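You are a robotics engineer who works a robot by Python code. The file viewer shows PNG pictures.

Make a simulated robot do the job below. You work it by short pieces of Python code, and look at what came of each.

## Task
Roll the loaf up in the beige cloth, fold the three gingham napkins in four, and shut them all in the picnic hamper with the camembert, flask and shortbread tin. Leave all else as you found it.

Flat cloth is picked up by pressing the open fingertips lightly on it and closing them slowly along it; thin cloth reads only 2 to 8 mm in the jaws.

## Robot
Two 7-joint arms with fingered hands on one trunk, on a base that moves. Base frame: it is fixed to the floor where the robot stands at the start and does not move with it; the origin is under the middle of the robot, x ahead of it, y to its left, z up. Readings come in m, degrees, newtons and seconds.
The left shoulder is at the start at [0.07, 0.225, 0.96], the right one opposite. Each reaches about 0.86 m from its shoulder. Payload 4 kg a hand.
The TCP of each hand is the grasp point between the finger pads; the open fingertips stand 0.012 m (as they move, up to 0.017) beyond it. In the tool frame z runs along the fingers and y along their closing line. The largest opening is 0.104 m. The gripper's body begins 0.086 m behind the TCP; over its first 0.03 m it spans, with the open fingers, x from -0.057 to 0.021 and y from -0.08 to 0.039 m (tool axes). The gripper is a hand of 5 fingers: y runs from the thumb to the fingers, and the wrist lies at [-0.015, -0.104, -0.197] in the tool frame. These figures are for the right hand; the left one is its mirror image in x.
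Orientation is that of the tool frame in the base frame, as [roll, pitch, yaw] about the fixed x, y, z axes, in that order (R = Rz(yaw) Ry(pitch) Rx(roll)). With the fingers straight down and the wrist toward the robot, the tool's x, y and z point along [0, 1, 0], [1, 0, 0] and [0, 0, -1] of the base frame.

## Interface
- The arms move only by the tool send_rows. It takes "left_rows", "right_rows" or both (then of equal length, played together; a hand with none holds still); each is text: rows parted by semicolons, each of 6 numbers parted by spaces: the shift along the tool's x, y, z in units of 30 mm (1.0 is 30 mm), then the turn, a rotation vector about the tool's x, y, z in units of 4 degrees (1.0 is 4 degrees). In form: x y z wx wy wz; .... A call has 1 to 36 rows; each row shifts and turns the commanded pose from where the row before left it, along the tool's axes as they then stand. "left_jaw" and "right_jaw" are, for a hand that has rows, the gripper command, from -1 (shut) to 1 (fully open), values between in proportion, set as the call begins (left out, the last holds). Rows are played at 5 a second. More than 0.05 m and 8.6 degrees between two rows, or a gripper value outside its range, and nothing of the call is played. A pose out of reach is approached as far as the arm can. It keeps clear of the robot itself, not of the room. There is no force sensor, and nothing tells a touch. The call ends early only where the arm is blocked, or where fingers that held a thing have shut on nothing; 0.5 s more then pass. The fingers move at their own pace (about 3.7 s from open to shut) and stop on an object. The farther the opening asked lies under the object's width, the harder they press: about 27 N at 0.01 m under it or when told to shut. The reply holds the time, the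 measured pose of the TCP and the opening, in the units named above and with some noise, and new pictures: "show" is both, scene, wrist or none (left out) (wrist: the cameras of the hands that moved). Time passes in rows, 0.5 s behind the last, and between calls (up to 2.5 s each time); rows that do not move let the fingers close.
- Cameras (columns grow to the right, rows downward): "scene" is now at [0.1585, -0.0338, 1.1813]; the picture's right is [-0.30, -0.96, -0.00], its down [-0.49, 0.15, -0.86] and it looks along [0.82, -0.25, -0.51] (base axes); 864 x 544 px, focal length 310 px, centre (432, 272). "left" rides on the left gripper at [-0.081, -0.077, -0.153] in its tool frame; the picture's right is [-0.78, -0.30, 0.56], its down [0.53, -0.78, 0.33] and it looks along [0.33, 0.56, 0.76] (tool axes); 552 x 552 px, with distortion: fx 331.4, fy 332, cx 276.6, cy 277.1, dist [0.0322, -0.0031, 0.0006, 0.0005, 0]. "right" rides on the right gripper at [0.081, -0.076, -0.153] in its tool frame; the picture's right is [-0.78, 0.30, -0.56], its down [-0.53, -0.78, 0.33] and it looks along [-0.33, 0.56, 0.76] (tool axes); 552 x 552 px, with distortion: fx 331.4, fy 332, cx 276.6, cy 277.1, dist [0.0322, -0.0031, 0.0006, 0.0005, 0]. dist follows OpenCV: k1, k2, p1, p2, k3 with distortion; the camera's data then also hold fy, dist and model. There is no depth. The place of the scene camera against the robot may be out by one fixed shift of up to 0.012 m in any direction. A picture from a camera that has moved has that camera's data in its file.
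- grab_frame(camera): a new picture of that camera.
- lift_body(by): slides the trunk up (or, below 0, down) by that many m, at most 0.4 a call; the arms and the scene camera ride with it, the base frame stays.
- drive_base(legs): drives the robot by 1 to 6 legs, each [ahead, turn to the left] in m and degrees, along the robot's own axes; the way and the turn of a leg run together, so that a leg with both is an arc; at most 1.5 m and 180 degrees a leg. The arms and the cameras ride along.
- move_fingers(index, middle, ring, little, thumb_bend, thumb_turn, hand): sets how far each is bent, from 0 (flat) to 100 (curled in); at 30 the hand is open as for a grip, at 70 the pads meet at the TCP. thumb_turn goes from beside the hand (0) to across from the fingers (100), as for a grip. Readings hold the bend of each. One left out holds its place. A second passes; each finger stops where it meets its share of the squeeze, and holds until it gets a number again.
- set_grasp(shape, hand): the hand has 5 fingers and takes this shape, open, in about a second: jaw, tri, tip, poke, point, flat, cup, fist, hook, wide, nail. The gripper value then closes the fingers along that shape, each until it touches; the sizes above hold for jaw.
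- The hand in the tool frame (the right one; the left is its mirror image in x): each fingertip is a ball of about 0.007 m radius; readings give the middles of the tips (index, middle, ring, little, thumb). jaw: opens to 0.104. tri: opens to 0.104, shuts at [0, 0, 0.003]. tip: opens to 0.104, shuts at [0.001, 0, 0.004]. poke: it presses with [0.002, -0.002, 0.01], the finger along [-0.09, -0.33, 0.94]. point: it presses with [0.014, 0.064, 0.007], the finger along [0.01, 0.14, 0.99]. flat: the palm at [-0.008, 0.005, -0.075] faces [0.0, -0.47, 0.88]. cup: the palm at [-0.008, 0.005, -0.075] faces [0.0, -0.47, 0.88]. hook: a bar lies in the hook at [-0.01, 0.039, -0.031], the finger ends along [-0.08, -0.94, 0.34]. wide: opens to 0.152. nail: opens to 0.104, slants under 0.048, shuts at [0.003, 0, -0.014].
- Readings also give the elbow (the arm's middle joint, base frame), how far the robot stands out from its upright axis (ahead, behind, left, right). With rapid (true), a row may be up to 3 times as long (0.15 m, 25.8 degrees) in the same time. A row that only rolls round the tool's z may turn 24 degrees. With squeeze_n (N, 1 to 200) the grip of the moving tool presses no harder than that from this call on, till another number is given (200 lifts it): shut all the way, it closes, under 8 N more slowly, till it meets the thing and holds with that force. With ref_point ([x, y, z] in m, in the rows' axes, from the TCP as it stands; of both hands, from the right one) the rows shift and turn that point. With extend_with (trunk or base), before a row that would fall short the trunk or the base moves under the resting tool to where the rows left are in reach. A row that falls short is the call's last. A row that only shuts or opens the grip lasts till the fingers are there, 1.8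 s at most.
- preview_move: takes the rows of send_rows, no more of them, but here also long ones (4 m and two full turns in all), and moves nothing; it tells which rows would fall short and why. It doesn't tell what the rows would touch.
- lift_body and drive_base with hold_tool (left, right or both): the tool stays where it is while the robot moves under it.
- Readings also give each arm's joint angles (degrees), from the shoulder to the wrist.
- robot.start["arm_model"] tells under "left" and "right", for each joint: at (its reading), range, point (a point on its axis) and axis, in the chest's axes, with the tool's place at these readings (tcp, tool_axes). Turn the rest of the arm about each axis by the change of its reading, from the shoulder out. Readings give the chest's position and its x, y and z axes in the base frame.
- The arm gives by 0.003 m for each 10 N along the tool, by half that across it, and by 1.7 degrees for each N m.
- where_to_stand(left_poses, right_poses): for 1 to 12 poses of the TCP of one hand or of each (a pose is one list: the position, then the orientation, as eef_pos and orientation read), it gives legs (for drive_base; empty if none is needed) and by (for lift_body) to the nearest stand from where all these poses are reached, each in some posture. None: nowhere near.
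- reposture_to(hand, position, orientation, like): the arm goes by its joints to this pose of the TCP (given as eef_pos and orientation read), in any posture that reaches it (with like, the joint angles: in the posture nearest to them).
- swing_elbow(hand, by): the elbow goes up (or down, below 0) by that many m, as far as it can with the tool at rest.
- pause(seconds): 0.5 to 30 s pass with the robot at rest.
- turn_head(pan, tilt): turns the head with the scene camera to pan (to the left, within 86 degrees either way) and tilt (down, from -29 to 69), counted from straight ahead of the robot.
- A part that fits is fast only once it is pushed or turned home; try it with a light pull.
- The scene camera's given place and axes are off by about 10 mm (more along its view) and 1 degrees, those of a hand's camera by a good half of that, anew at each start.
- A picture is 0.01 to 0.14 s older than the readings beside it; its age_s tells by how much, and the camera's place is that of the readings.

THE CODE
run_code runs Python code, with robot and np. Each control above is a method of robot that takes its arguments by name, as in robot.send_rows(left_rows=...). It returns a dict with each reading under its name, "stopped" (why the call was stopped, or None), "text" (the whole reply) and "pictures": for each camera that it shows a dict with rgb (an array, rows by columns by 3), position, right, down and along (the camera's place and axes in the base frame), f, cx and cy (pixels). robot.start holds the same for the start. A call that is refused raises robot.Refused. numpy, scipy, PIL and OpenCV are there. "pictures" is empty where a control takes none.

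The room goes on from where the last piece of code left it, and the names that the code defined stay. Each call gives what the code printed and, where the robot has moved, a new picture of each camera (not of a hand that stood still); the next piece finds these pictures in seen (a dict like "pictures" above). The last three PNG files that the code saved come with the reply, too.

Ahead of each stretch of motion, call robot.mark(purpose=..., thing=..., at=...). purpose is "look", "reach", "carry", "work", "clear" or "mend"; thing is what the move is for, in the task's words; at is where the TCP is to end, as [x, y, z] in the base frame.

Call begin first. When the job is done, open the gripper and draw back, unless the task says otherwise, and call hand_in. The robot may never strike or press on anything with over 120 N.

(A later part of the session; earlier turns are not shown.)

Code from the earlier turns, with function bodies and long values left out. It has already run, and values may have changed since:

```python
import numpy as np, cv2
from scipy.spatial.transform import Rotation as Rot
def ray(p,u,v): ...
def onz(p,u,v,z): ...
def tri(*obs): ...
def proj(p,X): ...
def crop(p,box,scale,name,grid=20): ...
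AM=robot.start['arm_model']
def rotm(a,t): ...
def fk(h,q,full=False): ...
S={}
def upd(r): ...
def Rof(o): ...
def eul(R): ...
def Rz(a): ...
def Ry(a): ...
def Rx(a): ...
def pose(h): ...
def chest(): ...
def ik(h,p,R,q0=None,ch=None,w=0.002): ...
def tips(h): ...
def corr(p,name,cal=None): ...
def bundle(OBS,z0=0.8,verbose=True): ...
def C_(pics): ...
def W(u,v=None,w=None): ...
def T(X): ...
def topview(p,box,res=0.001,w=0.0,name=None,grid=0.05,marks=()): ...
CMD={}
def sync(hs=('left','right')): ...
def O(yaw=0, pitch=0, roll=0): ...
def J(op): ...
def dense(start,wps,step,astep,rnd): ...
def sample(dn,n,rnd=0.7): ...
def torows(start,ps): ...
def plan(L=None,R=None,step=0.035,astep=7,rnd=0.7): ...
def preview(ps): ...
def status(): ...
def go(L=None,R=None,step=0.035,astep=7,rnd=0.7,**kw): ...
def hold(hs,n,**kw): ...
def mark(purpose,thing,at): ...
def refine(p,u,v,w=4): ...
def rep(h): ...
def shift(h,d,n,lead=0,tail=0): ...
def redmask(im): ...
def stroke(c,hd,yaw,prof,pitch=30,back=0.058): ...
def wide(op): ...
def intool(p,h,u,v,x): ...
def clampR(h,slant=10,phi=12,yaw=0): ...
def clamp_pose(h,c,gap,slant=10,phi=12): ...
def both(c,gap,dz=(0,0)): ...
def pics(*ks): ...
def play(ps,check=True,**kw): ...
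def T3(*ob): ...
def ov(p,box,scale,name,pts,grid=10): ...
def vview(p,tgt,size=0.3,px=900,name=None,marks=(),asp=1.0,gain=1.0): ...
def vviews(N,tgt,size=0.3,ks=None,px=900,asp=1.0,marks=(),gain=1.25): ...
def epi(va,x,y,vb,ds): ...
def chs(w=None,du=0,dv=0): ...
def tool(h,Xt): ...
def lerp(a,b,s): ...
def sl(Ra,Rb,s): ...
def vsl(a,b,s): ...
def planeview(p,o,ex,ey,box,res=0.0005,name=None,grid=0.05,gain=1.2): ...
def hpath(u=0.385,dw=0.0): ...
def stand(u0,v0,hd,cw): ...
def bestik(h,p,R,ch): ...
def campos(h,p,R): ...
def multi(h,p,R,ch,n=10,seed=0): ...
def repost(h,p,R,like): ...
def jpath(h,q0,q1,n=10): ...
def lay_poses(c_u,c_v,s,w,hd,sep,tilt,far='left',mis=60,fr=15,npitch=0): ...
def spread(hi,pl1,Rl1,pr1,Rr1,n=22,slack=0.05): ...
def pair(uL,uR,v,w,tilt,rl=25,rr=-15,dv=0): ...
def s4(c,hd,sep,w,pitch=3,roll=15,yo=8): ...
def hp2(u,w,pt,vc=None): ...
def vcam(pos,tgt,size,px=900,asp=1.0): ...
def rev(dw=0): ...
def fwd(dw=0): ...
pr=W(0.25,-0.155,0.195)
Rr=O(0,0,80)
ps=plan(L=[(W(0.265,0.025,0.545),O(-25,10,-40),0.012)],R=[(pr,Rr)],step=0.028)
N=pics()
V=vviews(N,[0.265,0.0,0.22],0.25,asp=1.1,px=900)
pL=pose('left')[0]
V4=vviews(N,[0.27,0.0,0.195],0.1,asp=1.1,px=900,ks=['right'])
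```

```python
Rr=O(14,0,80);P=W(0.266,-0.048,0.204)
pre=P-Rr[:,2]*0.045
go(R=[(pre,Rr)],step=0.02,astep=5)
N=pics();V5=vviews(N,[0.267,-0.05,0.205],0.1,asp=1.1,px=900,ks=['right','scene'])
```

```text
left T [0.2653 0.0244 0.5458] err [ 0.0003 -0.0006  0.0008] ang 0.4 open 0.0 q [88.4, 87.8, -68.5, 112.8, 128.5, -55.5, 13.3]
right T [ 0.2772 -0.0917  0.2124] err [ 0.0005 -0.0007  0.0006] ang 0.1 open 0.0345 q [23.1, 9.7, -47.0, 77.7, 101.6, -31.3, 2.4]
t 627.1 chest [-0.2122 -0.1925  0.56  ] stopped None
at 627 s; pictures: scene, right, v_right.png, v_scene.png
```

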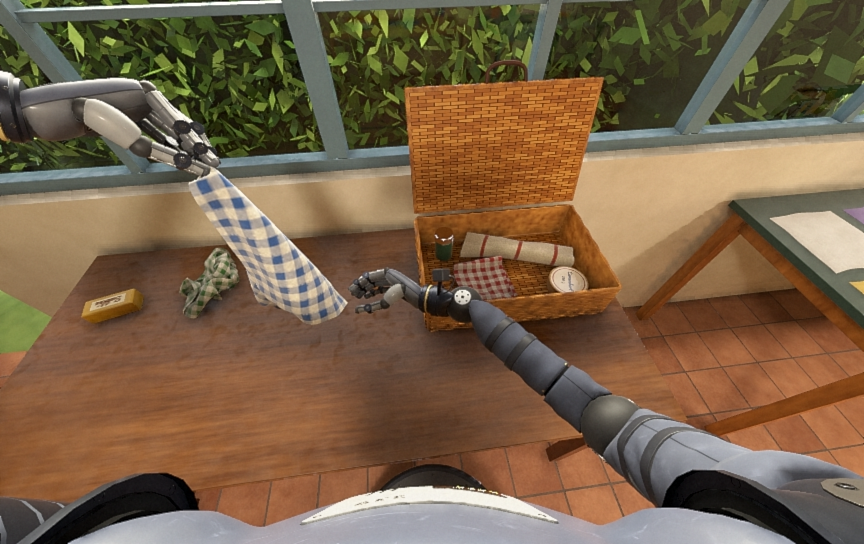

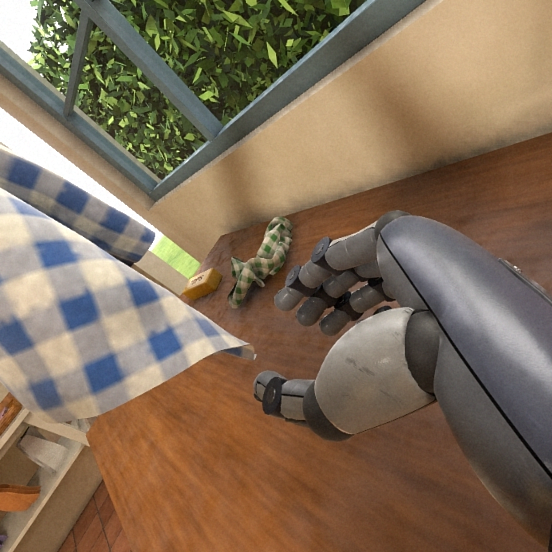

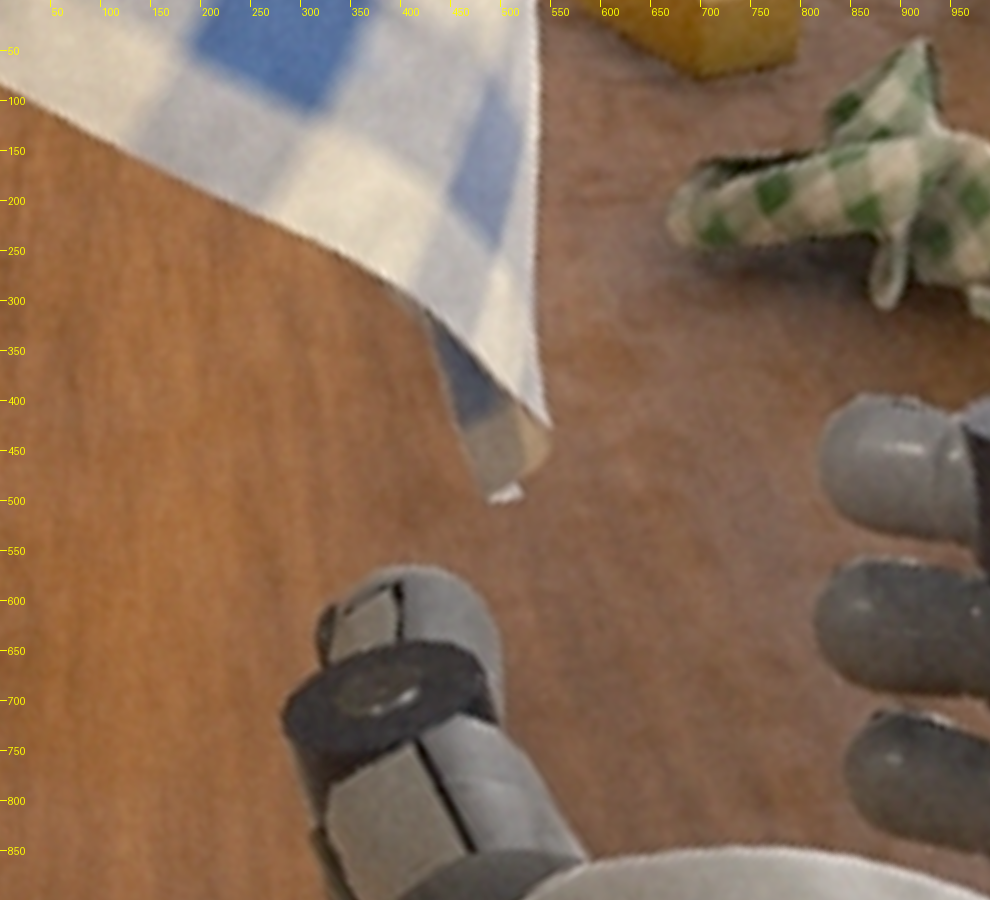

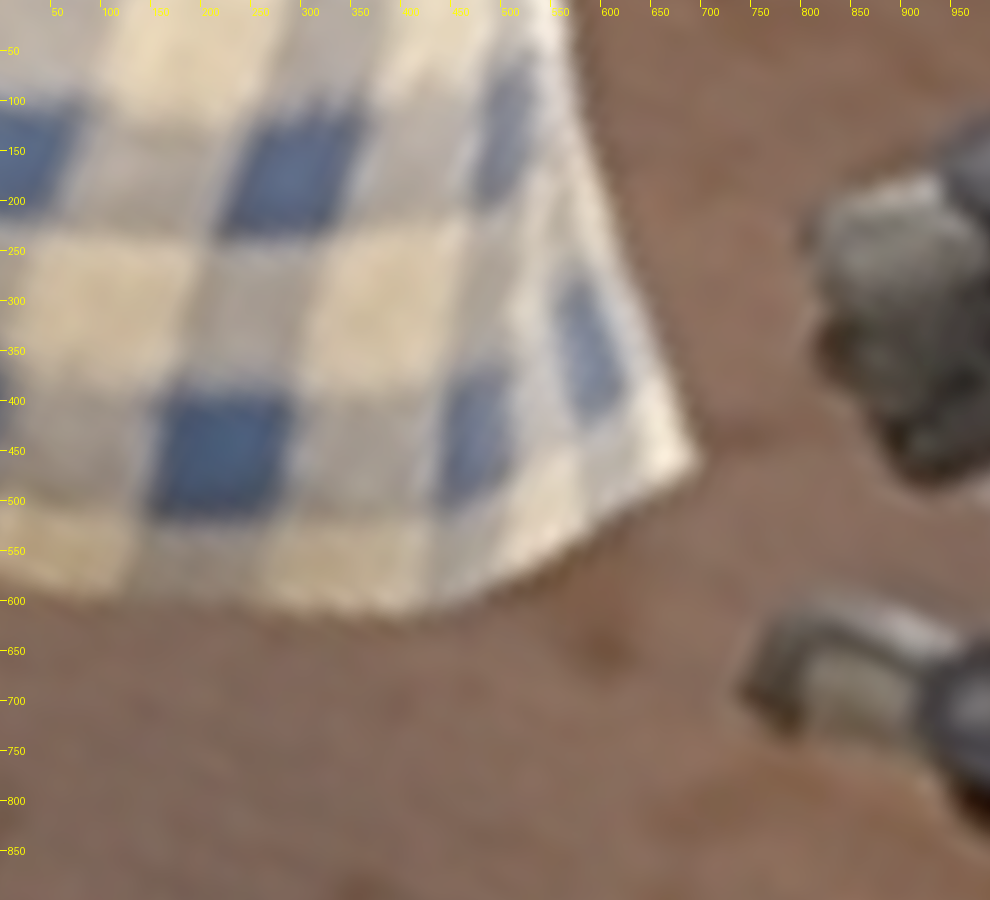

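```python
A,B=V4['right'],V5['right']
print('tip',T3((A,638,665),(B,522,495)),T3((A,615,635),(B,487,500)))
print('sq bottom',T3((A,582,550),(B,465,430)))
print('fold',T3((A,728,520),(B,550,445)),T3((V5['scene'],700,462),(B,550,435)))
print('8th',T3((V5['scene'],588,350),(B,488,170)),T3((A,680,150),(B,488,170)))
print(T(tips('right')))
```

```text
tip (array([ 0.2761, -0.025 ,  0.1803]), [0.0021, 0.0021]) (array([ 0.2688, -0.0384,  0.1897]), [0.0012, 0.0012])
sq bottom (array([ 0.2667, -0.0347,  0.1976]), [0.0011, 0.0011])
fold (array([ 0.2725, -0.0573,  0.2084]), [0.0011, 0.0011]) (array([ 0.2667, -0.0746,  0.22  ]), [0.002, 0.002])
8th (array([ 0.2616, -0.0637,  0.2427]), [0.0031, 0.0031]) (array([ 0.2637, -0.0667,  0.2457]), [0.0003, 0.0003])
[[ 0.3009 -0.0808  0.2179]
 [ 0.3004 -0.0837  0.2008]
 [ 0.3024 -0.0894  0.1851]
 [ 0.3079 -0.1041  0.1728]
 [ 0.2517 -0.0949  0.2113]]
at 627 s; pictures: none, as the robot has not moved
```

```python
Rr=O(8,0,80);P=W(0.269,-0.034,0.196)
mark('reach','lowest corner of the blue napkin',P)
go(R=[(P,Rr)],step=0.014,astep=3,quiet=True)
hold(['right'],7,jr=0,sq=12)
N=pics();V5=vviews(N,[0.267,-0.035,0.205],0.1,asp=1.1,px=900,ks=['right'])
```

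```text
left T [0.2655 0.0246 0.5456] err [ 0.0005 -0.0004  0.0006] ang 0.4 open 0.0 q [88.4, 87.8, -68.5, 112.7, 128.5, -55.6, 13.3]
right T [ 0.2695 -0.0345  0.1966] err [ 0.0005 -0.0005  0.0006] ang 0.1 open 0.0 q [21.0, 3.9, -52.3, 75.8, 94.7, -18.9, 6.0]
t 632.1 chest [-0.2121 -0.1923  0.5595] stopped None
at 632 s; pictures: scene, right, v_right.png
```

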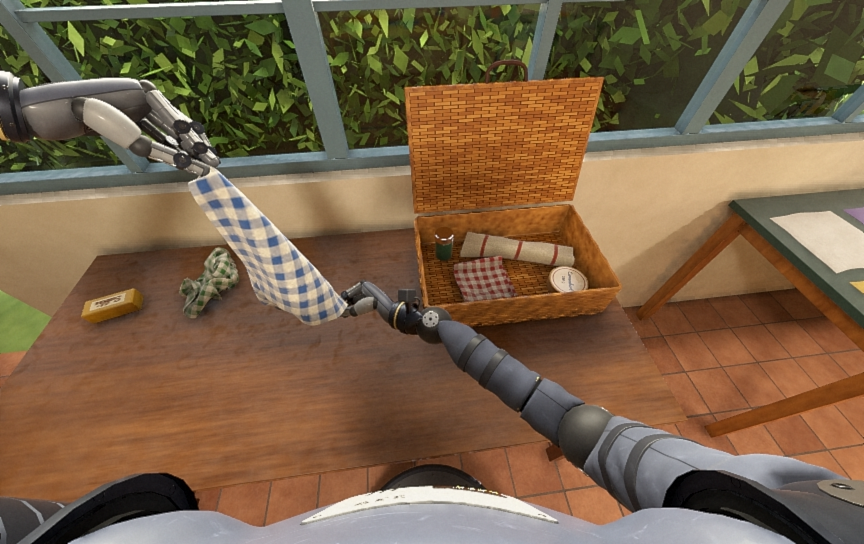

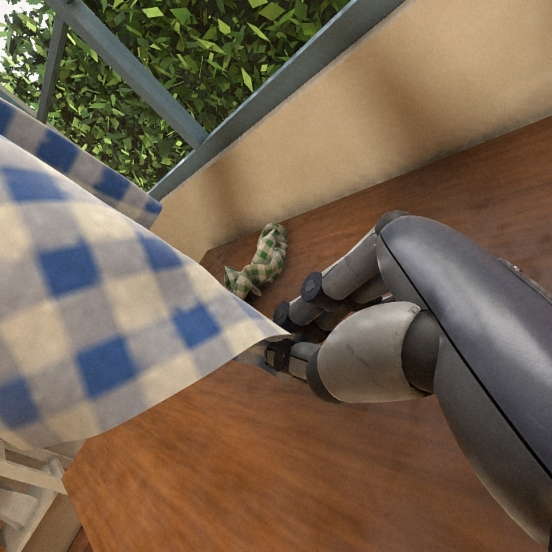

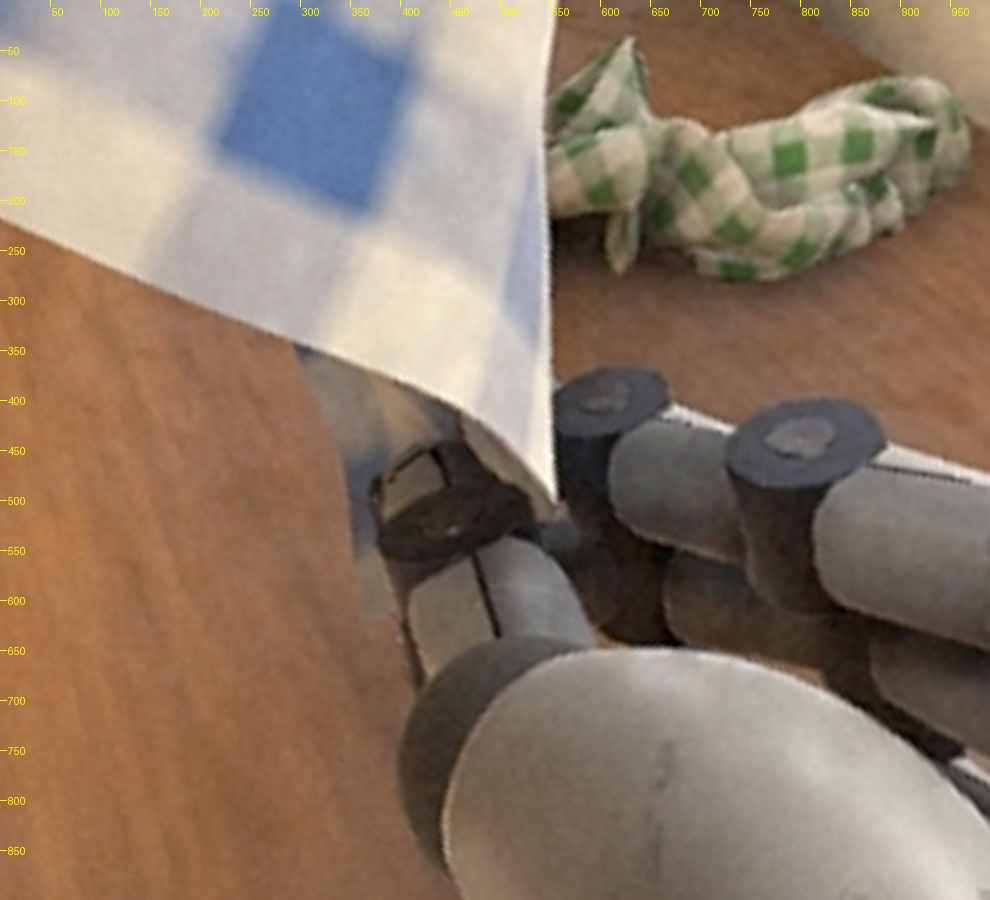

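```python
ps=spread('left',W(0.27,0.16,0.36),O(-10,0,-72),W(0.275,-0.10,0.49),O(10,5,35),n=16,slack=0.06)
print(preview(ps)[:200])
mark('work','blue gingham napkin',W(0.275,-0.10,0.49))
play(ps)
N=pics();V=vviews(N,[0.275,-0.10,0.475],0.14,asp=1.1,px=700)
```

```text
every row is in reach
left fingertips at the last pose, as now bent (base frame): [[0.831, -0.915, 1.165], [0.832, -0.909, 1.148], [0.828, -0.9, 1.134], [0.832, -0.883, 1.123], [0.819, -0.911, 1.159]]
left T [0.2703 0.1602 0.3598] err [ 0.0003  0.0002 -0.0002] ang 0.1 open 0.0 q [134.0, 99.6, -147.8, 89.3, 165.0, -58.9, -19.4]
right T [ 0.2746 -0.0999  0.4904] err [-0.0004  0.0001  0.0004] ang 0.3 open 0.0 q [72.0, 6.9, -51.3, 108.9, 49.6, -85.2, 76.4]
t 637.9 chest [-0.2119 -0.1916  0.5285] stopped None
at 638 s; pictures: scene, right, left, v_scene.png, v_left.png, v_right.png
```

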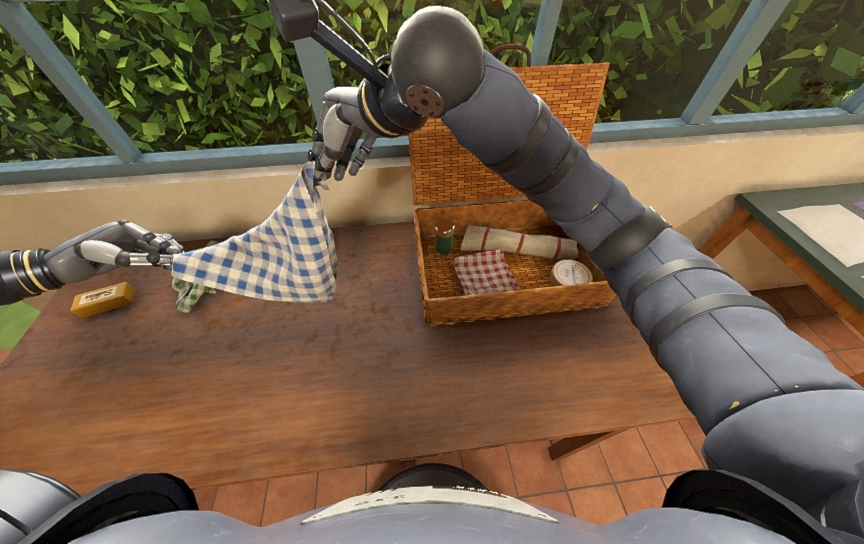

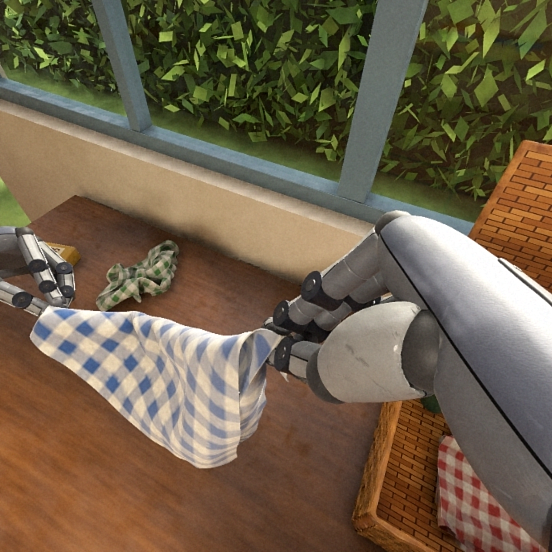

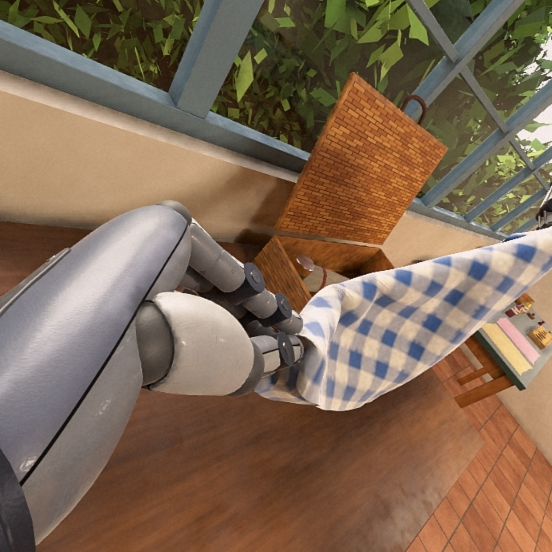

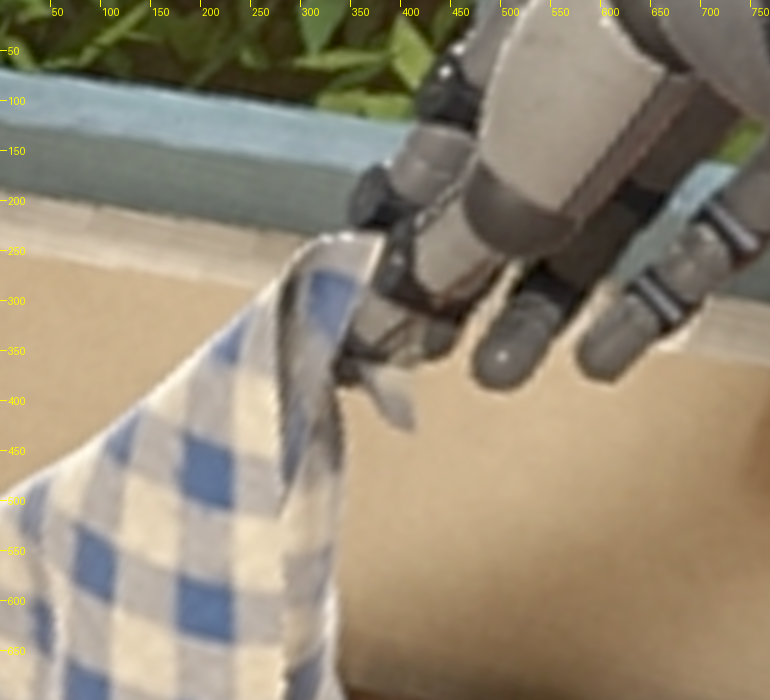

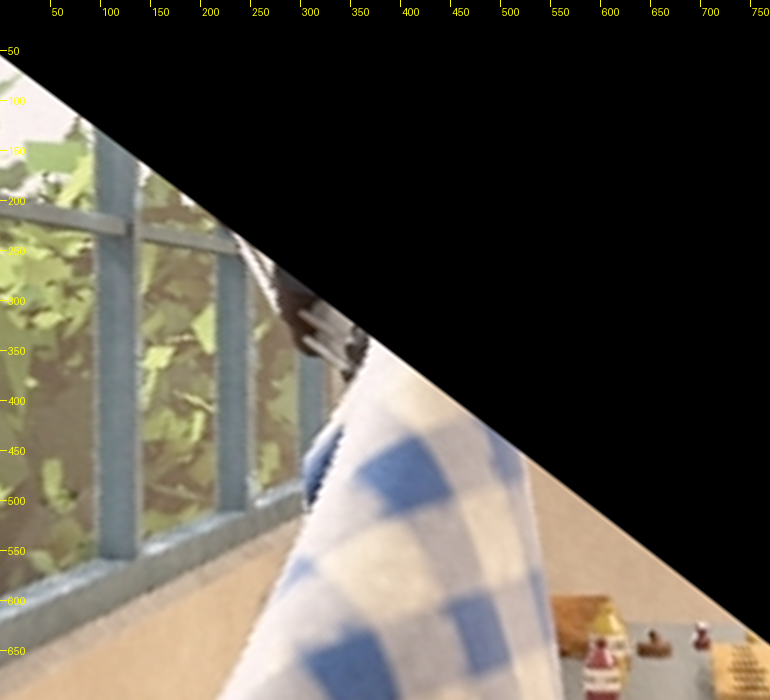

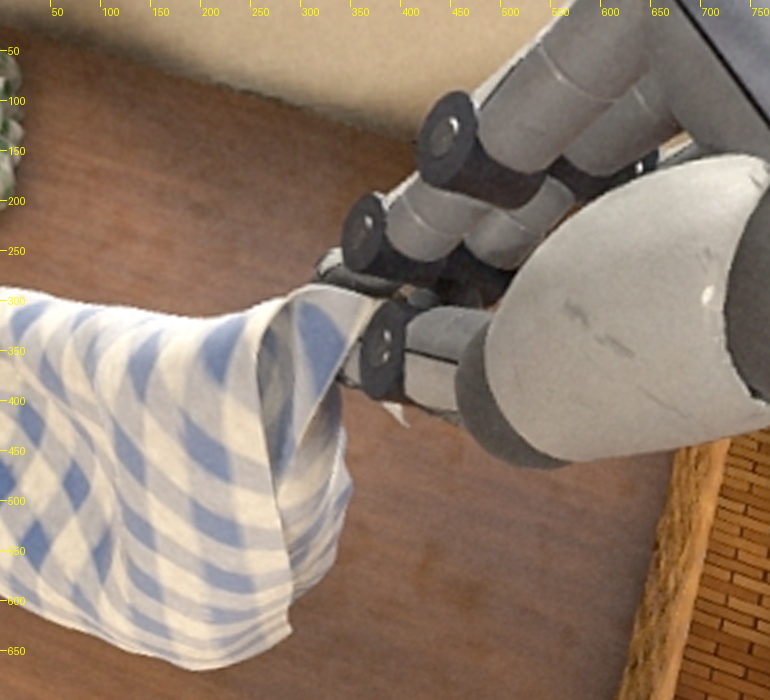

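```python
print(AM['left']['range'],AM['right']['range'])
print('elbow',T(S['left_elbow']),T(S['right_elbow']))
ps=plan(L=[(W(0.26,0.085,0.24),O(-5,0,-75))],R=[(W(0.275,-0.08,0.49),O(5,5,50))],step=0.025)
print(preview(ps)[:200])
print(ik('left',W(0.26,0.085,0.24),O(-5,0,-75)), multi('left',W(0.26,0.085,0.24),O(-5,0,-75),chest()))
print(ik('right',W(0.275,-0.08,0.49),O(5,5,50)))
```

```text
[[-66.0, 170.0], [-23.0, 147.0], [-147.0, 147.0], [2.0, 144.0], [-164.0, 164.0], [-115.0, 115.0], [-172.0, 172.0]] [[-66.0, 170.0], [-23.0, 147.0], [-147.0, 147.0], [2.0, 144.0], [-164.0, 164.0], [-115.0, 115.0], [-172.0, 172.0]]
elbow [-0.1003  0.3501  0.486 ] [ 0.1443 -0.4846  0.439 ]
left hand would fall short: row 1, 2, 3, 4, 5, 6, 7 (row 1: joint 3, 5 at its end (1 is at the shoulder); short by 0.004 m and 0.0 degrees; another posture of the arm reaches the last pose; with exten
(array([ 115.7,  100.5, -145. ,  108.2,  162. ,  -30.1,  -22.6]), 0.0334, 12.7, array([ 0.425, -0.752,  1.292])) [(array([ 38.7,  84.5, -82.4,  94.1,  22.6,  44.8, 120.1]), 0.0, 0.0, array([ 0.496, -0.753,  1.29 ])), (array([-20.7,  67.9,  -3.9,  94.1, 162. , -43.9, -29.6]), 0.0, 0.0, array([ 0.436, -0.774,  1.204])), (array([  66.9,   84.2, -113.2,   94.1,   27.8,   46. ,  116.4]), 0.0, 0.0, array([ 0.507, -0.754,  1.301])), (array([-20.9,  61.4,   2.7,  94.1, -30.3,  46.7, 159.3]), 0.0, 0.0, array([ 0.424, -0.789,  1.174])), (array([ 23.9,  84.1, -66.2,  94.1,  19.7,  44.2, 122.2]), 0.0, 0.0, array([ 0.49 , -0.753,  1.284])), (array([  27.4,   84.3,  -70. ,   94. , -159.6,  -44.3,  -58.3]), 0.0, 0.0, array([ 0.492, -0.753,  1.285])), (array([ -1.6,  19.3,  36.8,  94.1,  93.9, -87.5,   5.6]), 0.0, 0.0, array([ 0.465, -0.959,  1.021]))]
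(array([ 62.9,   6.2, -49. , 112.2,  42.3, -76.6,  84.4]), 0.0, 0.0, array([ 0.745, -1.556,  1.19 ]))
at 639 s; pictures: scene
```

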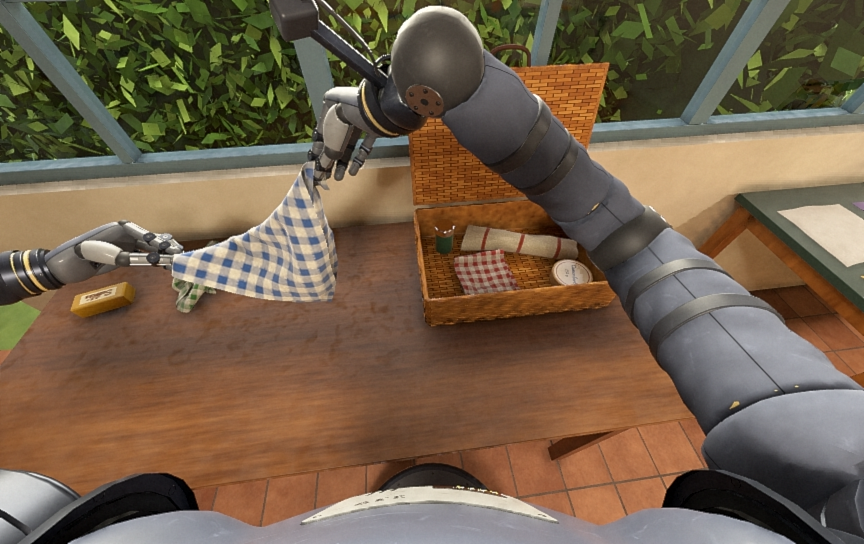

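```python
def nullcurve(h,p,R,q0,ch=None,steps=40,dq=5,sgn=1):
    c,C=ch if ch is not None else chest()
    pl=C.T@(np.array(p)-c);Rl=C.T@R
    def f(q):
        P,RT=fk(h,q);return np.r_[(P-pl)*10,Rot.from_matrix(RT@Rl.T).as_rotvec()*2]
    def jac(q): return np.array([(f(q+np.eye(7)[i]*1e-3)-f(q))/1e-3 for i in range(7)]).T
    q=np.array(q0,float);out=[];prev=None
    for k in range(steps):
        for _ in range(6): q=q-np.linalg.pinv(jac(q))@f(q)
        P,RT,pts,_=fk(h,q,True);out.append((q.round(0),T(C@pts[3]+c).round(3)))
        nv=np.linalg.svd(jac(q))[2][-1]
        if prev is None: nv=nv*sgn
        elif nv@prev<0: nv=-nv
        prev=nv;q=q+nv*dq
    return out
p,R=pose('left')
for sg in (1,-1):
    print(sg)
    for q,e in nullcurve('left',p,R,S['left_joint angles'],steps=36,dq=8,sgn=sg)[::2]: print(q,e)
```

```text
1
[ 134.  100. -148.   89.  165.  -59.  -19.] [-0.099  0.351  0.485]
[ 122.   97. -139.   89.  170.  -58.  -23.] [-0.095  0.353  0.5  ]
[ 110.   96. -130.   89.  173.  -58.  -25.] [-0.092  0.353  0.51 ]
[  98.   95. -119.   89.  175.  -58.  -27.] [-0.089  0.353  0.517]
[  87.   95. -109.   89.  177.  -58.  -28.] [-0.087  0.353  0.522]
[ 75.  94. -98.  89. 179. -58. -30.] [-0.085  0.353  0.527]
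[ 63.  94. -87.  89. 180. -58. -31.] [-0.083  0.353  0.531]
[ 52.  94. -77.  89. 182. -58. -32.] [-0.081  0.353  0.536]
[ 40.  95. -66.  89. 184. -58. -33.] [-0.079  0.352  0.541]
[ 28.  95. -55.  89. 186. -58. -35.] [-0.076  0.352  0.546]
[ 16.  96. -45.  89. 188. -58. -37.] [-0.072  0.351  0.554]
[  4.  98. -36.  89. 192. -58. -39.] [-0.066  0.349  0.565]
[ -7. 101. -29.  89. 198. -59. -44.] [-0.055  0.345  0.581]
[-17. 106. -25.  89. 206. -62. -50.] [-0.038  0.337  0.602]
[-26. 112. -24.  89. 216. -65. -56.] [-0.015  0.323  0.625]
[-33. 119. -25.  89. 226. -70. -63.] [0.013 0.305 0.645]
[-39. 125. -28.  89. 235. -76. -68.] [0.043 0.282 0.66 ]
[-45. 132. -32.  89. 244. -84. -73.] [0.076 0.254 0.667]
-1
[ 134.  100. -148.   89.  165.  -59.  -19.] [-0.099  0.351  0.485]
[ 145.  103. -154.   89.  158.  -60.  -14.] [-0.104  0.348  0.462]
[ 154.  109. -156.   89.  149.  -63.   -8.] [-0.108  0.34   0.431]
[ 162.  115. -156.   89.  139.  -68.   -1.] [-0.107  0.327  0.396]
[ 168.  122. -154.   89.  129.  -73.    5.] [-0.101  0.308  0.361]
[ 175.  129. -150.   89.  120.  -80.   10.] [-0.088  0.285  0.328]
[ 181.  136. -146.   89.  112.  -88.   13.] [-0.069  0.258  0.299]
[ 187.  143. -141.   89.  103.  -96.   16.] [-0.044  0.227  0.278]
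[ 194.  149. -136.   89.   95. -105.   17.] [-0.015  0.196  0.265]
[ 201.  155. -131.   89.   87. -114.   18.] [0.016 0.165 0.26 ]
[ 208.  159. -125.   89.   78. -122.   16.] [0.048 0.137 0.265]
[ 215.  163. -119.   89.   69. -130.   13.] [0.079 0.113 0.277]
[ 221.  167. -113.   89.   59. -137.    9.] [0.107 0.094 0.295]
[ 227.  169. -107.   89.   48. -142.    3.] [0.13  0.08  0.315]
[ 232.  170. -103.   89.   36. -146.   -4.] [0.148 0.07  0.336]
[ 237.  171.  -98.   89.   24. -148.  -13.] [0.163 0.064 0.356]
[ 242.  171.  -94.   89.   12. -150.  -21.] [0.175 0.06  0.376]
[ 246.  172.  -90.   89.    0. -150.  -30.] [0.185 0.058 0.397]
at 639 s; pictures: none, as the robot has not moved
```

```python
for tgt,o in [((0.28,0.07,0.25),(-10,10,-30)),((0.30,0.06,0.25),(-5,10,-45)),((0.29,0.06,0.25),(0,10,-20))]:
    ps=plan(L=[(W(*tgt),O(*o))],step=0.025)
    print(tgt,o,preview(ps)[:330])
    q=np.array(S['left_joint angles'],float)
    for p,R in ps['left']: q=ik('left',p,R,q)[0]
    print(q)
    for sg in (1,-1):
        print(sg)
        for qq,e in nullcurve('left',p,R,q,steps=36,dq=8,sgn=sg)[::4]: print(qq,e)
```

```text
(0.28, 0.07, 0.25) (-10, 10, -30) every row is in reach
left fingertips at the last pose, as now bent (base frame): [[0.85, -1.006, 1.05], [0.853, -0.99, 1.042], [0.85, -0.974, 1.037], [0.854, -0.954, 1.04], [0.838, -0.998, 1.045]]
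[ 114.8   92.6 -140.5  118.    90.2  -13.7   21.1]
1
[ 115.   93. -141.  118.   90.  -14.   21.] [-0.074  0.352  0.513]
[ 138.   96. -162.  118.   88.  -17.   21.] [-0.082  0.351  0.496]
[ 156.  110. -168.  118.   82.  -33.   18.] [-0.109  0.336  0.418]
[ 165.  130. -163.  118.   75.  -54.   12.] [-0.122  0.283  0.323]
[ 174.  149. -156.  118.   67.  -74.    4.] [-0.106  0.202  0.25 ]
[ 184.  166. -147.  118.   57.  -93.   -5.] [-0.065  0.109  0.213]
[ 196.  180. -136.  118.   44. -108.  -18.] [-0.011  0.023  0.215]
[ 209.  191. -123.  118.   28. -118.  -33.] [ 0.045 -0.042  0.247]
[ 223.  198. -110.  118.   11. -123.  -50.] [ 0.094 -0.083  0.297]
-1
[ 115.   93. -141.  118.   90.  -14.   21.] [-0.074  0.352  0.513]
[  92.   92. -118.  118.   91.  -12.   21.] [-0.072  0.351  0.519]
[ 69.  92. -96. 118.  91. -12.  21.] [-0.07   0.351  0.522]
[ 46.  92. -74. 118.  92. -11.  21.] [-0.068  0.351  0.526]
[ 23.  92. -51. 118.  93. -10.  21.] [-0.066  0.351  0.53 ]
[  0.  93. -29. 118.  94.  -8.  20.] [-0.062  0.35   0.538]
[-18.  98. -14. 118. 105.  -3.  11.] [-0.048  0.346  0.561]
[-21. 100. -13. 118. 128.  -1. -10.] [-0.043  0.344  0.569]
[-22. 100. -12. 118. 151.  -1. -33.] [-0.041  0.343  0.572]
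(0.3, 0.06, 0.25) (-5, 10, -45) left hand would fall short: row 6, 8 (row 6: joint 3, 5 at its end (1 is at the shoulder); short by 0.013 m and 2.0 degrees; another posture of the arm reaches the last pose; with extend_with the robot looks for a place from which the rows are in reach)
left fingertips at the last pose, as now bent (base frame): [[0.871, -1.013,
[ 13.8  86.7 -43.2 109.9 159.4 -11.5 -38.1]
1
[ 14.  87. -43. 110. 159. -11. -38.] [-0.057  0.348  0.5  ]
[ -4.  85. -23. 110. 147. -13. -27.] [-0.064  0.348  0.488]
[-15.  79.  -9. 110. 127. -17. -11.] [-0.077  0.345  0.462]
[-17.  68.   2. 110. 107. -27.   4.] [-0.098  0.331  0.407]
[-13.  51.  12. 110.  91. -45.   8.] [-0.114  0.286  0.326]
[ -6.  33.  21. 110.  79. -65.   6.] [-0.104  0.21   0.256]
[  3.  16.  32. 110.  68. -84.   0.] [-0.069  0.122  0.216]
[  15.    2.   44.  110.   55. -101.   -9.] [-0.017  0.038  0.214]
[  28.   -9.   58.  110.   39. -114.  -21.] [ 0.041 -0.027  0.242]
-1
[ 14.  87. -43. 110. 159. -11. -38.] [-0.057  0.348  0.5  ]
[ 35.  87. -65. 110. 167. -11. -45.] [-0.054  0.348  0.506]
[ 56.  88. -87. 110. 173. -11. -50.] [-0.051  0.348  0.51 ]
[  78.   88. -110.  110.  178.  -11.  -55.] [-0.049  0.347  0.515]
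[  99.   87. -132.  110.  185.  -11.  -62.] [-0.045  0.347  0.52 ]
[ 118.   85. -152.  110.  197.  -11.  -72.] [-0.039  0.345  0.529]
[ 130.   82. -166.  110.  216.  -13.  -89.] [-0.028  0.342  0.546]
[ 135.   75. -177.  110.  238.  -18. -107.] [-0.006  0.332  0.574]
[ 134.   62. -186.  110.  258.  -31. -119.] [0.04 0.3  0.62]
(0.29, 0.06, 0.25) (0, 10, -20) every row is in reach
left fingertips at the last pose, as now bent (base frame): [[0.862, -1.014, 1.049], [0.862, -0.996, 1.044], [0.855, -0.98, 1.041], [0.856, -0.961, 1.047], [0.849, -1.008, 1.045]]
[ 113.7   87.  -139.7  127.4   27.5  -30.5   87.6]
1
[ 114.   87. -140.  127.   28.  -31.   88.] [-0.046  0.347  0.526]
[ 134.   84. -162.  127.   24.  -29.   94.] [-0.038  0.345  0.542]
[ 144.   75. -176.  127.   10.  -26.  113.] [-0.014  0.333  0.584]
[ 144.   65. -182.  127.   -7.  -26.  138.] [0.014 0.311 0.627]
[ 142.   54. -187.  127.  -24.  -29.  162.] [0.045 0.277 0.666]
[ 139.   41. -192.  127.  -37.  -37.  185.] [0.085 0.221 0.701]
[ 133.   24. -199.  127.  -45.  -49.  206.] [0.129 0.136 0.719]
[ 125.    6. -209.  127.  -45.  -64.  224.] [0.165 0.034 0.701]
[ 114.  -11. -220.  127.  -42.  -79.  240.] [ 0.181 -0.059  0.645]
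-1
[ 114.   87. -140.  127.   28.  -31.   88.] [-0.046  0.347  0.526]
[  92.   88. -117.  127.   29.  -31.   85.] [-0.049  0.347  0.52 ]
[ 69.  88. -94. 127.  30. -32.  84.] [-0.051  0.348  0.516]
[ 47.  88. -71. 127.  31. -32.  82.] [-0.052  0.348  0.512]
[ 24.  87. -48. 127.  32. -33.  81.] [-0.055  0.348  0.507]
[  3.  86. -25. 127.  34. -34.  77.] [-0.06   0.348  0.495]
[-13.  77.  -5. 127.  40. -39.  65.] [-0.077  0.343  0.451]
[-13.  60.   5. 127.  45. -52.  46.] [-0.101  0.309  0.362]
[ -8.  40.  13. 127.  45. -67.  28.] [-0.108  0.238  0.276]
at 639 s; pictures: scene
```

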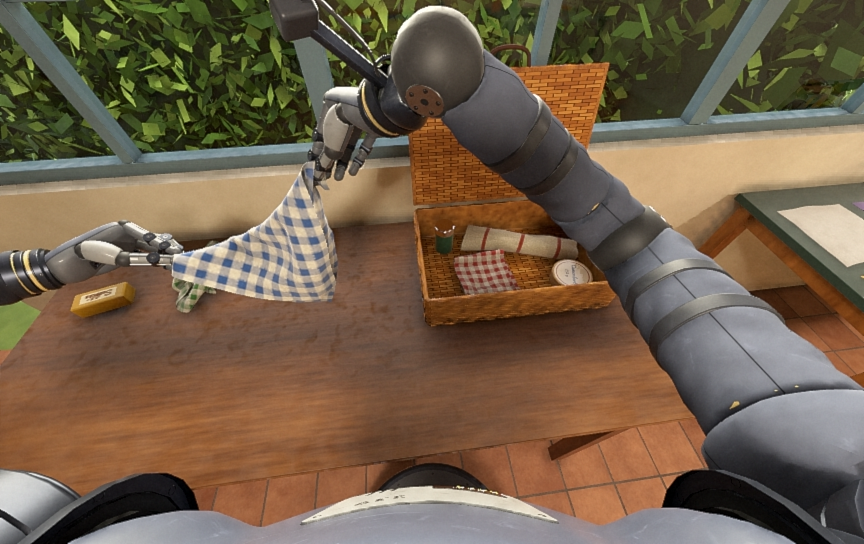

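```python
mark('clear','blue gingham napkin',W(0.26,0.13,0.23))
ps=plan(R=[(W(0.27,-0.06,0.495),O(5,5,45))],step=0.008,astep=3)
n=len(ps['right']);ps['left']=[CMD['left']]*n
print(n,preview(ps)[:100])
play(ps,jl=0.04,check=False)
N=pics();V=vviews(N,[0.27,-0.06,0.29],0.5,asp=0.9,px=1000,ks=['scene','left'])
```

```text
8 every row is in reach
left fingertips at the last pose, as now bent (base frame): [[0.831, -0.915, 1
left T [0.2702 0.1594 0.3603] err [ 0.0002 -0.0006  0.0003] ang 0.1 open 0.0389 q [134.0, 99.6, -147.8, 89.3, 165.0, -58.9, -19.3]
right T [ 0.2702 -0.0603  0.4955] err [ 0.0002 -0.0003  0.0005] ang 0.2 open 0.0 q [68.0, 2.2, -51.9, 109.3, 41.5, -81.5, 86.0]
t 640.9 chest [-0.2119 -0.1925  0.5285] stopped None
at 641 s; pictures: scene, right, left, v_scene.png, v_left.png
```

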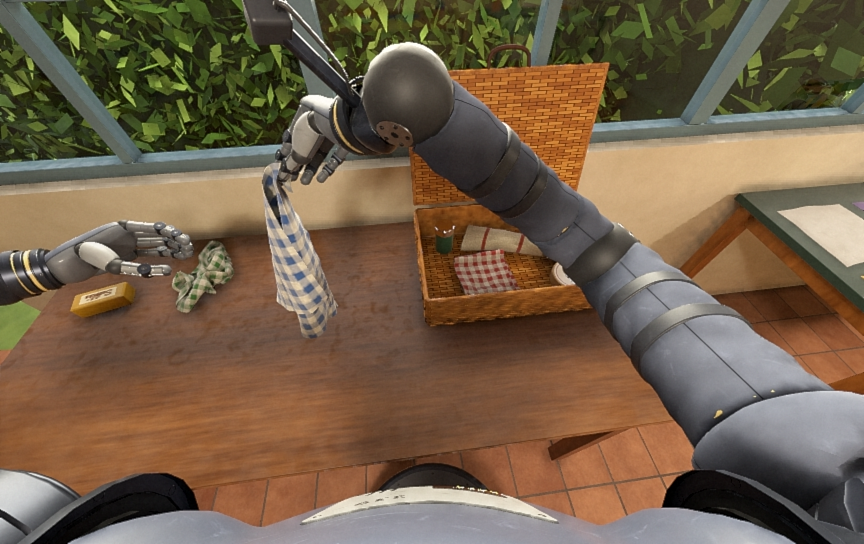

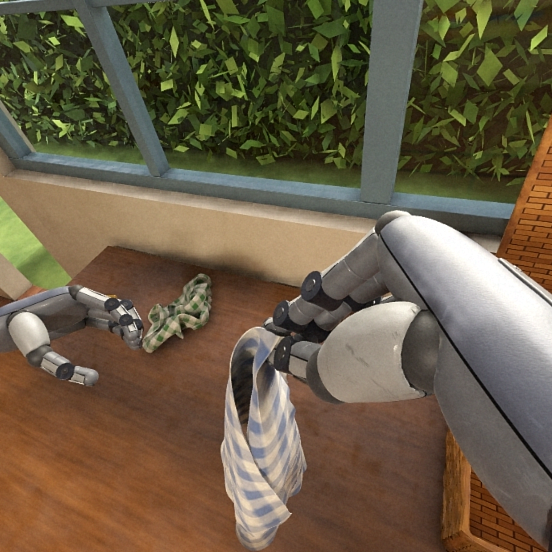

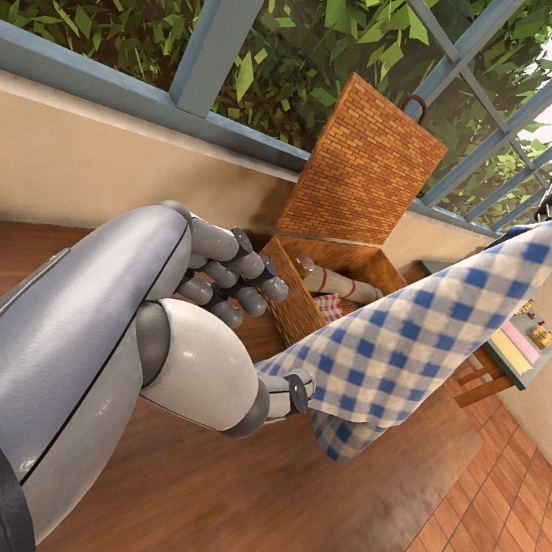

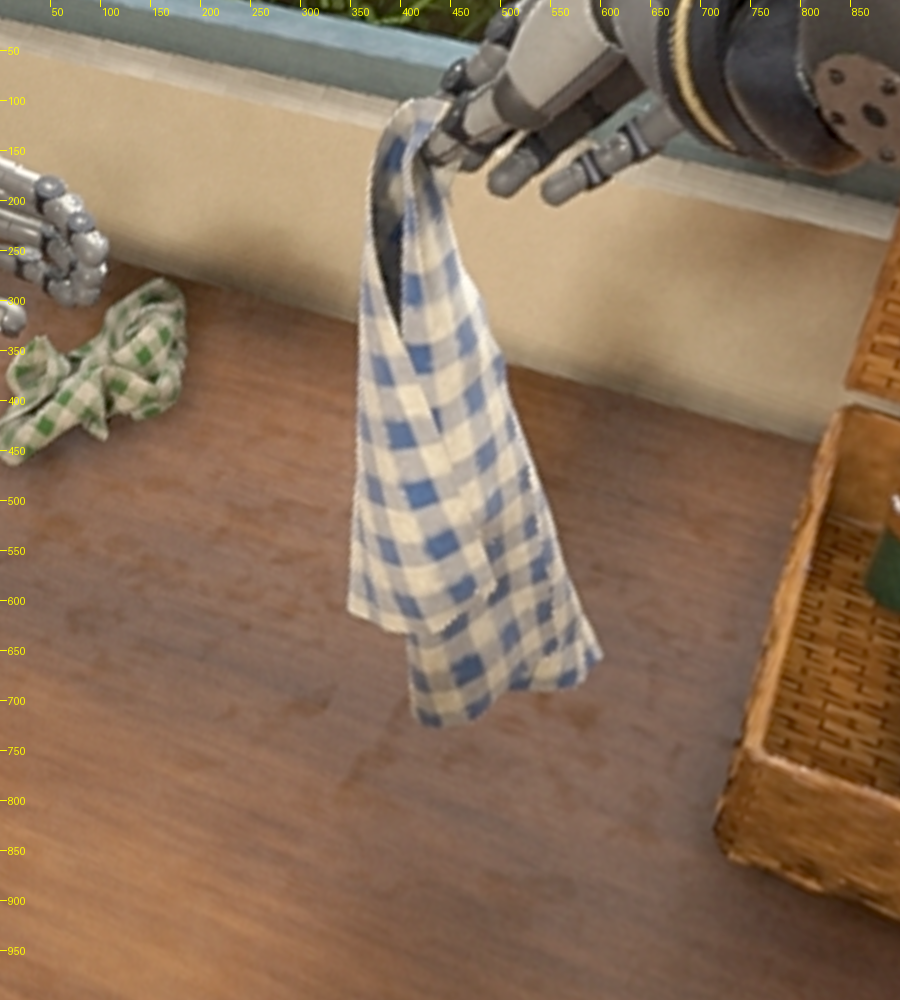

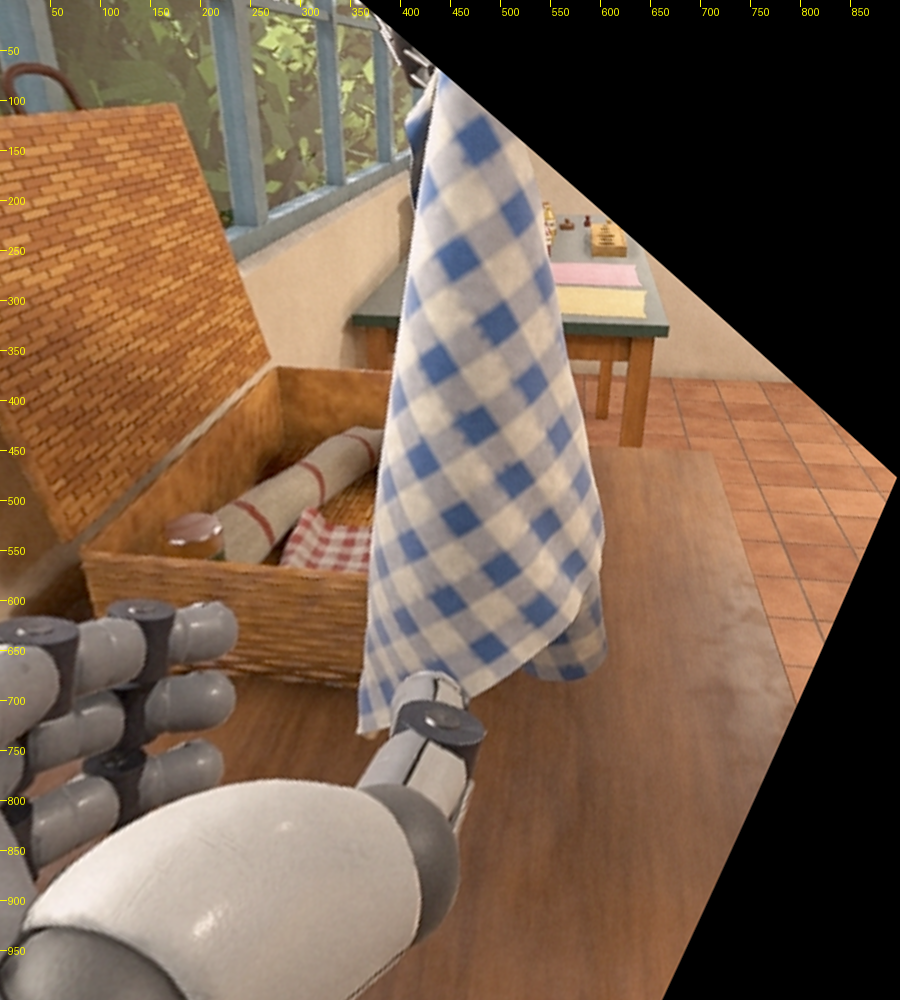

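```python
pl=W(0.25,0.12,0.24);Rl=O(-10,0,-75)
for a in multi('left',pl,Rl,chest()): print(a[0],T(a[3]))
print(ik('left',pl,Rl,[-5,35,20,95,95,-70,5]))
```

```text
[ 39.6  84.3 -82.9  85.9  15.5  55.5 126. ] [-0.0446  0.3439  0.49  ]
[-18.3  69.2  -4.8  85.8 162.  -56.  -30.4] [-0.1001  0.331   0.41  ]
[  68.5   83.9 -115.    85.9   20.7   56.5  122.4] [-0.0338  0.3418  0.501 ]
[-18.6  63.5   2.1  85.9 -27.9  58.4 156.3] [-0.1112  0.32    0.383 ]
[ 23.6  83.9 -65.1  85.9  12.5  55.1 128.1] [-0.0507  0.3434  0.483 ]
[  1.6  23.4  39.3  85.9  96.2 -96.3   1.7] [-0.0769  0.1621  0.231 ]
(array([ -6.6,  34.1,  28.5,  85.9, 110.3, -82.9,  -1.4]), 0.0, 0.0, array([ 0.446, -0.887,  1.061]))
at 641 s; pictures: none, as the robot has not moved
```

```python
mark('reach','second corner of the blue napkin',pl)
repost('left',pl,Rl,[-6.6,34.1,28.5,85.9,110.3,-82.9,-1.4]);status()
N=pics();V=vviews(N,[0.27,-0.06,0.26],0.36,asp=0.9,px=1000)
```

```text
left cmd w 0.2395 meas [0.2498 0.1209 0.2395] tips w [0.2441 0.2283 0.2131 0.2014 0.2384] tips y [ 0.0284  0.0266  0.0271  0.0298 -0.0279] open 0.0389 ang 0.0
left T [0.2498 0.1209 0.2395] err [0. 0. 0.] ang 0.0 open 0.0389 q [-6.5, 34.2, 28.5, 85.7, 110.2, -83.1, -1.4]
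right T [ 0.2696 -0.0599  0.4961] err [-0.0004  0.0001  0.0011] ang 0.2 open 0.0 q [68.0, 2.1, -51.8, 109.3, 41.5, -81.6, 85.9]
t 647.1 chest [-0.2123 -0.192   0.5285] stopped None
at 648 s; pictures: scene, left, v_scene.png, v_left.png, v_right.png
```

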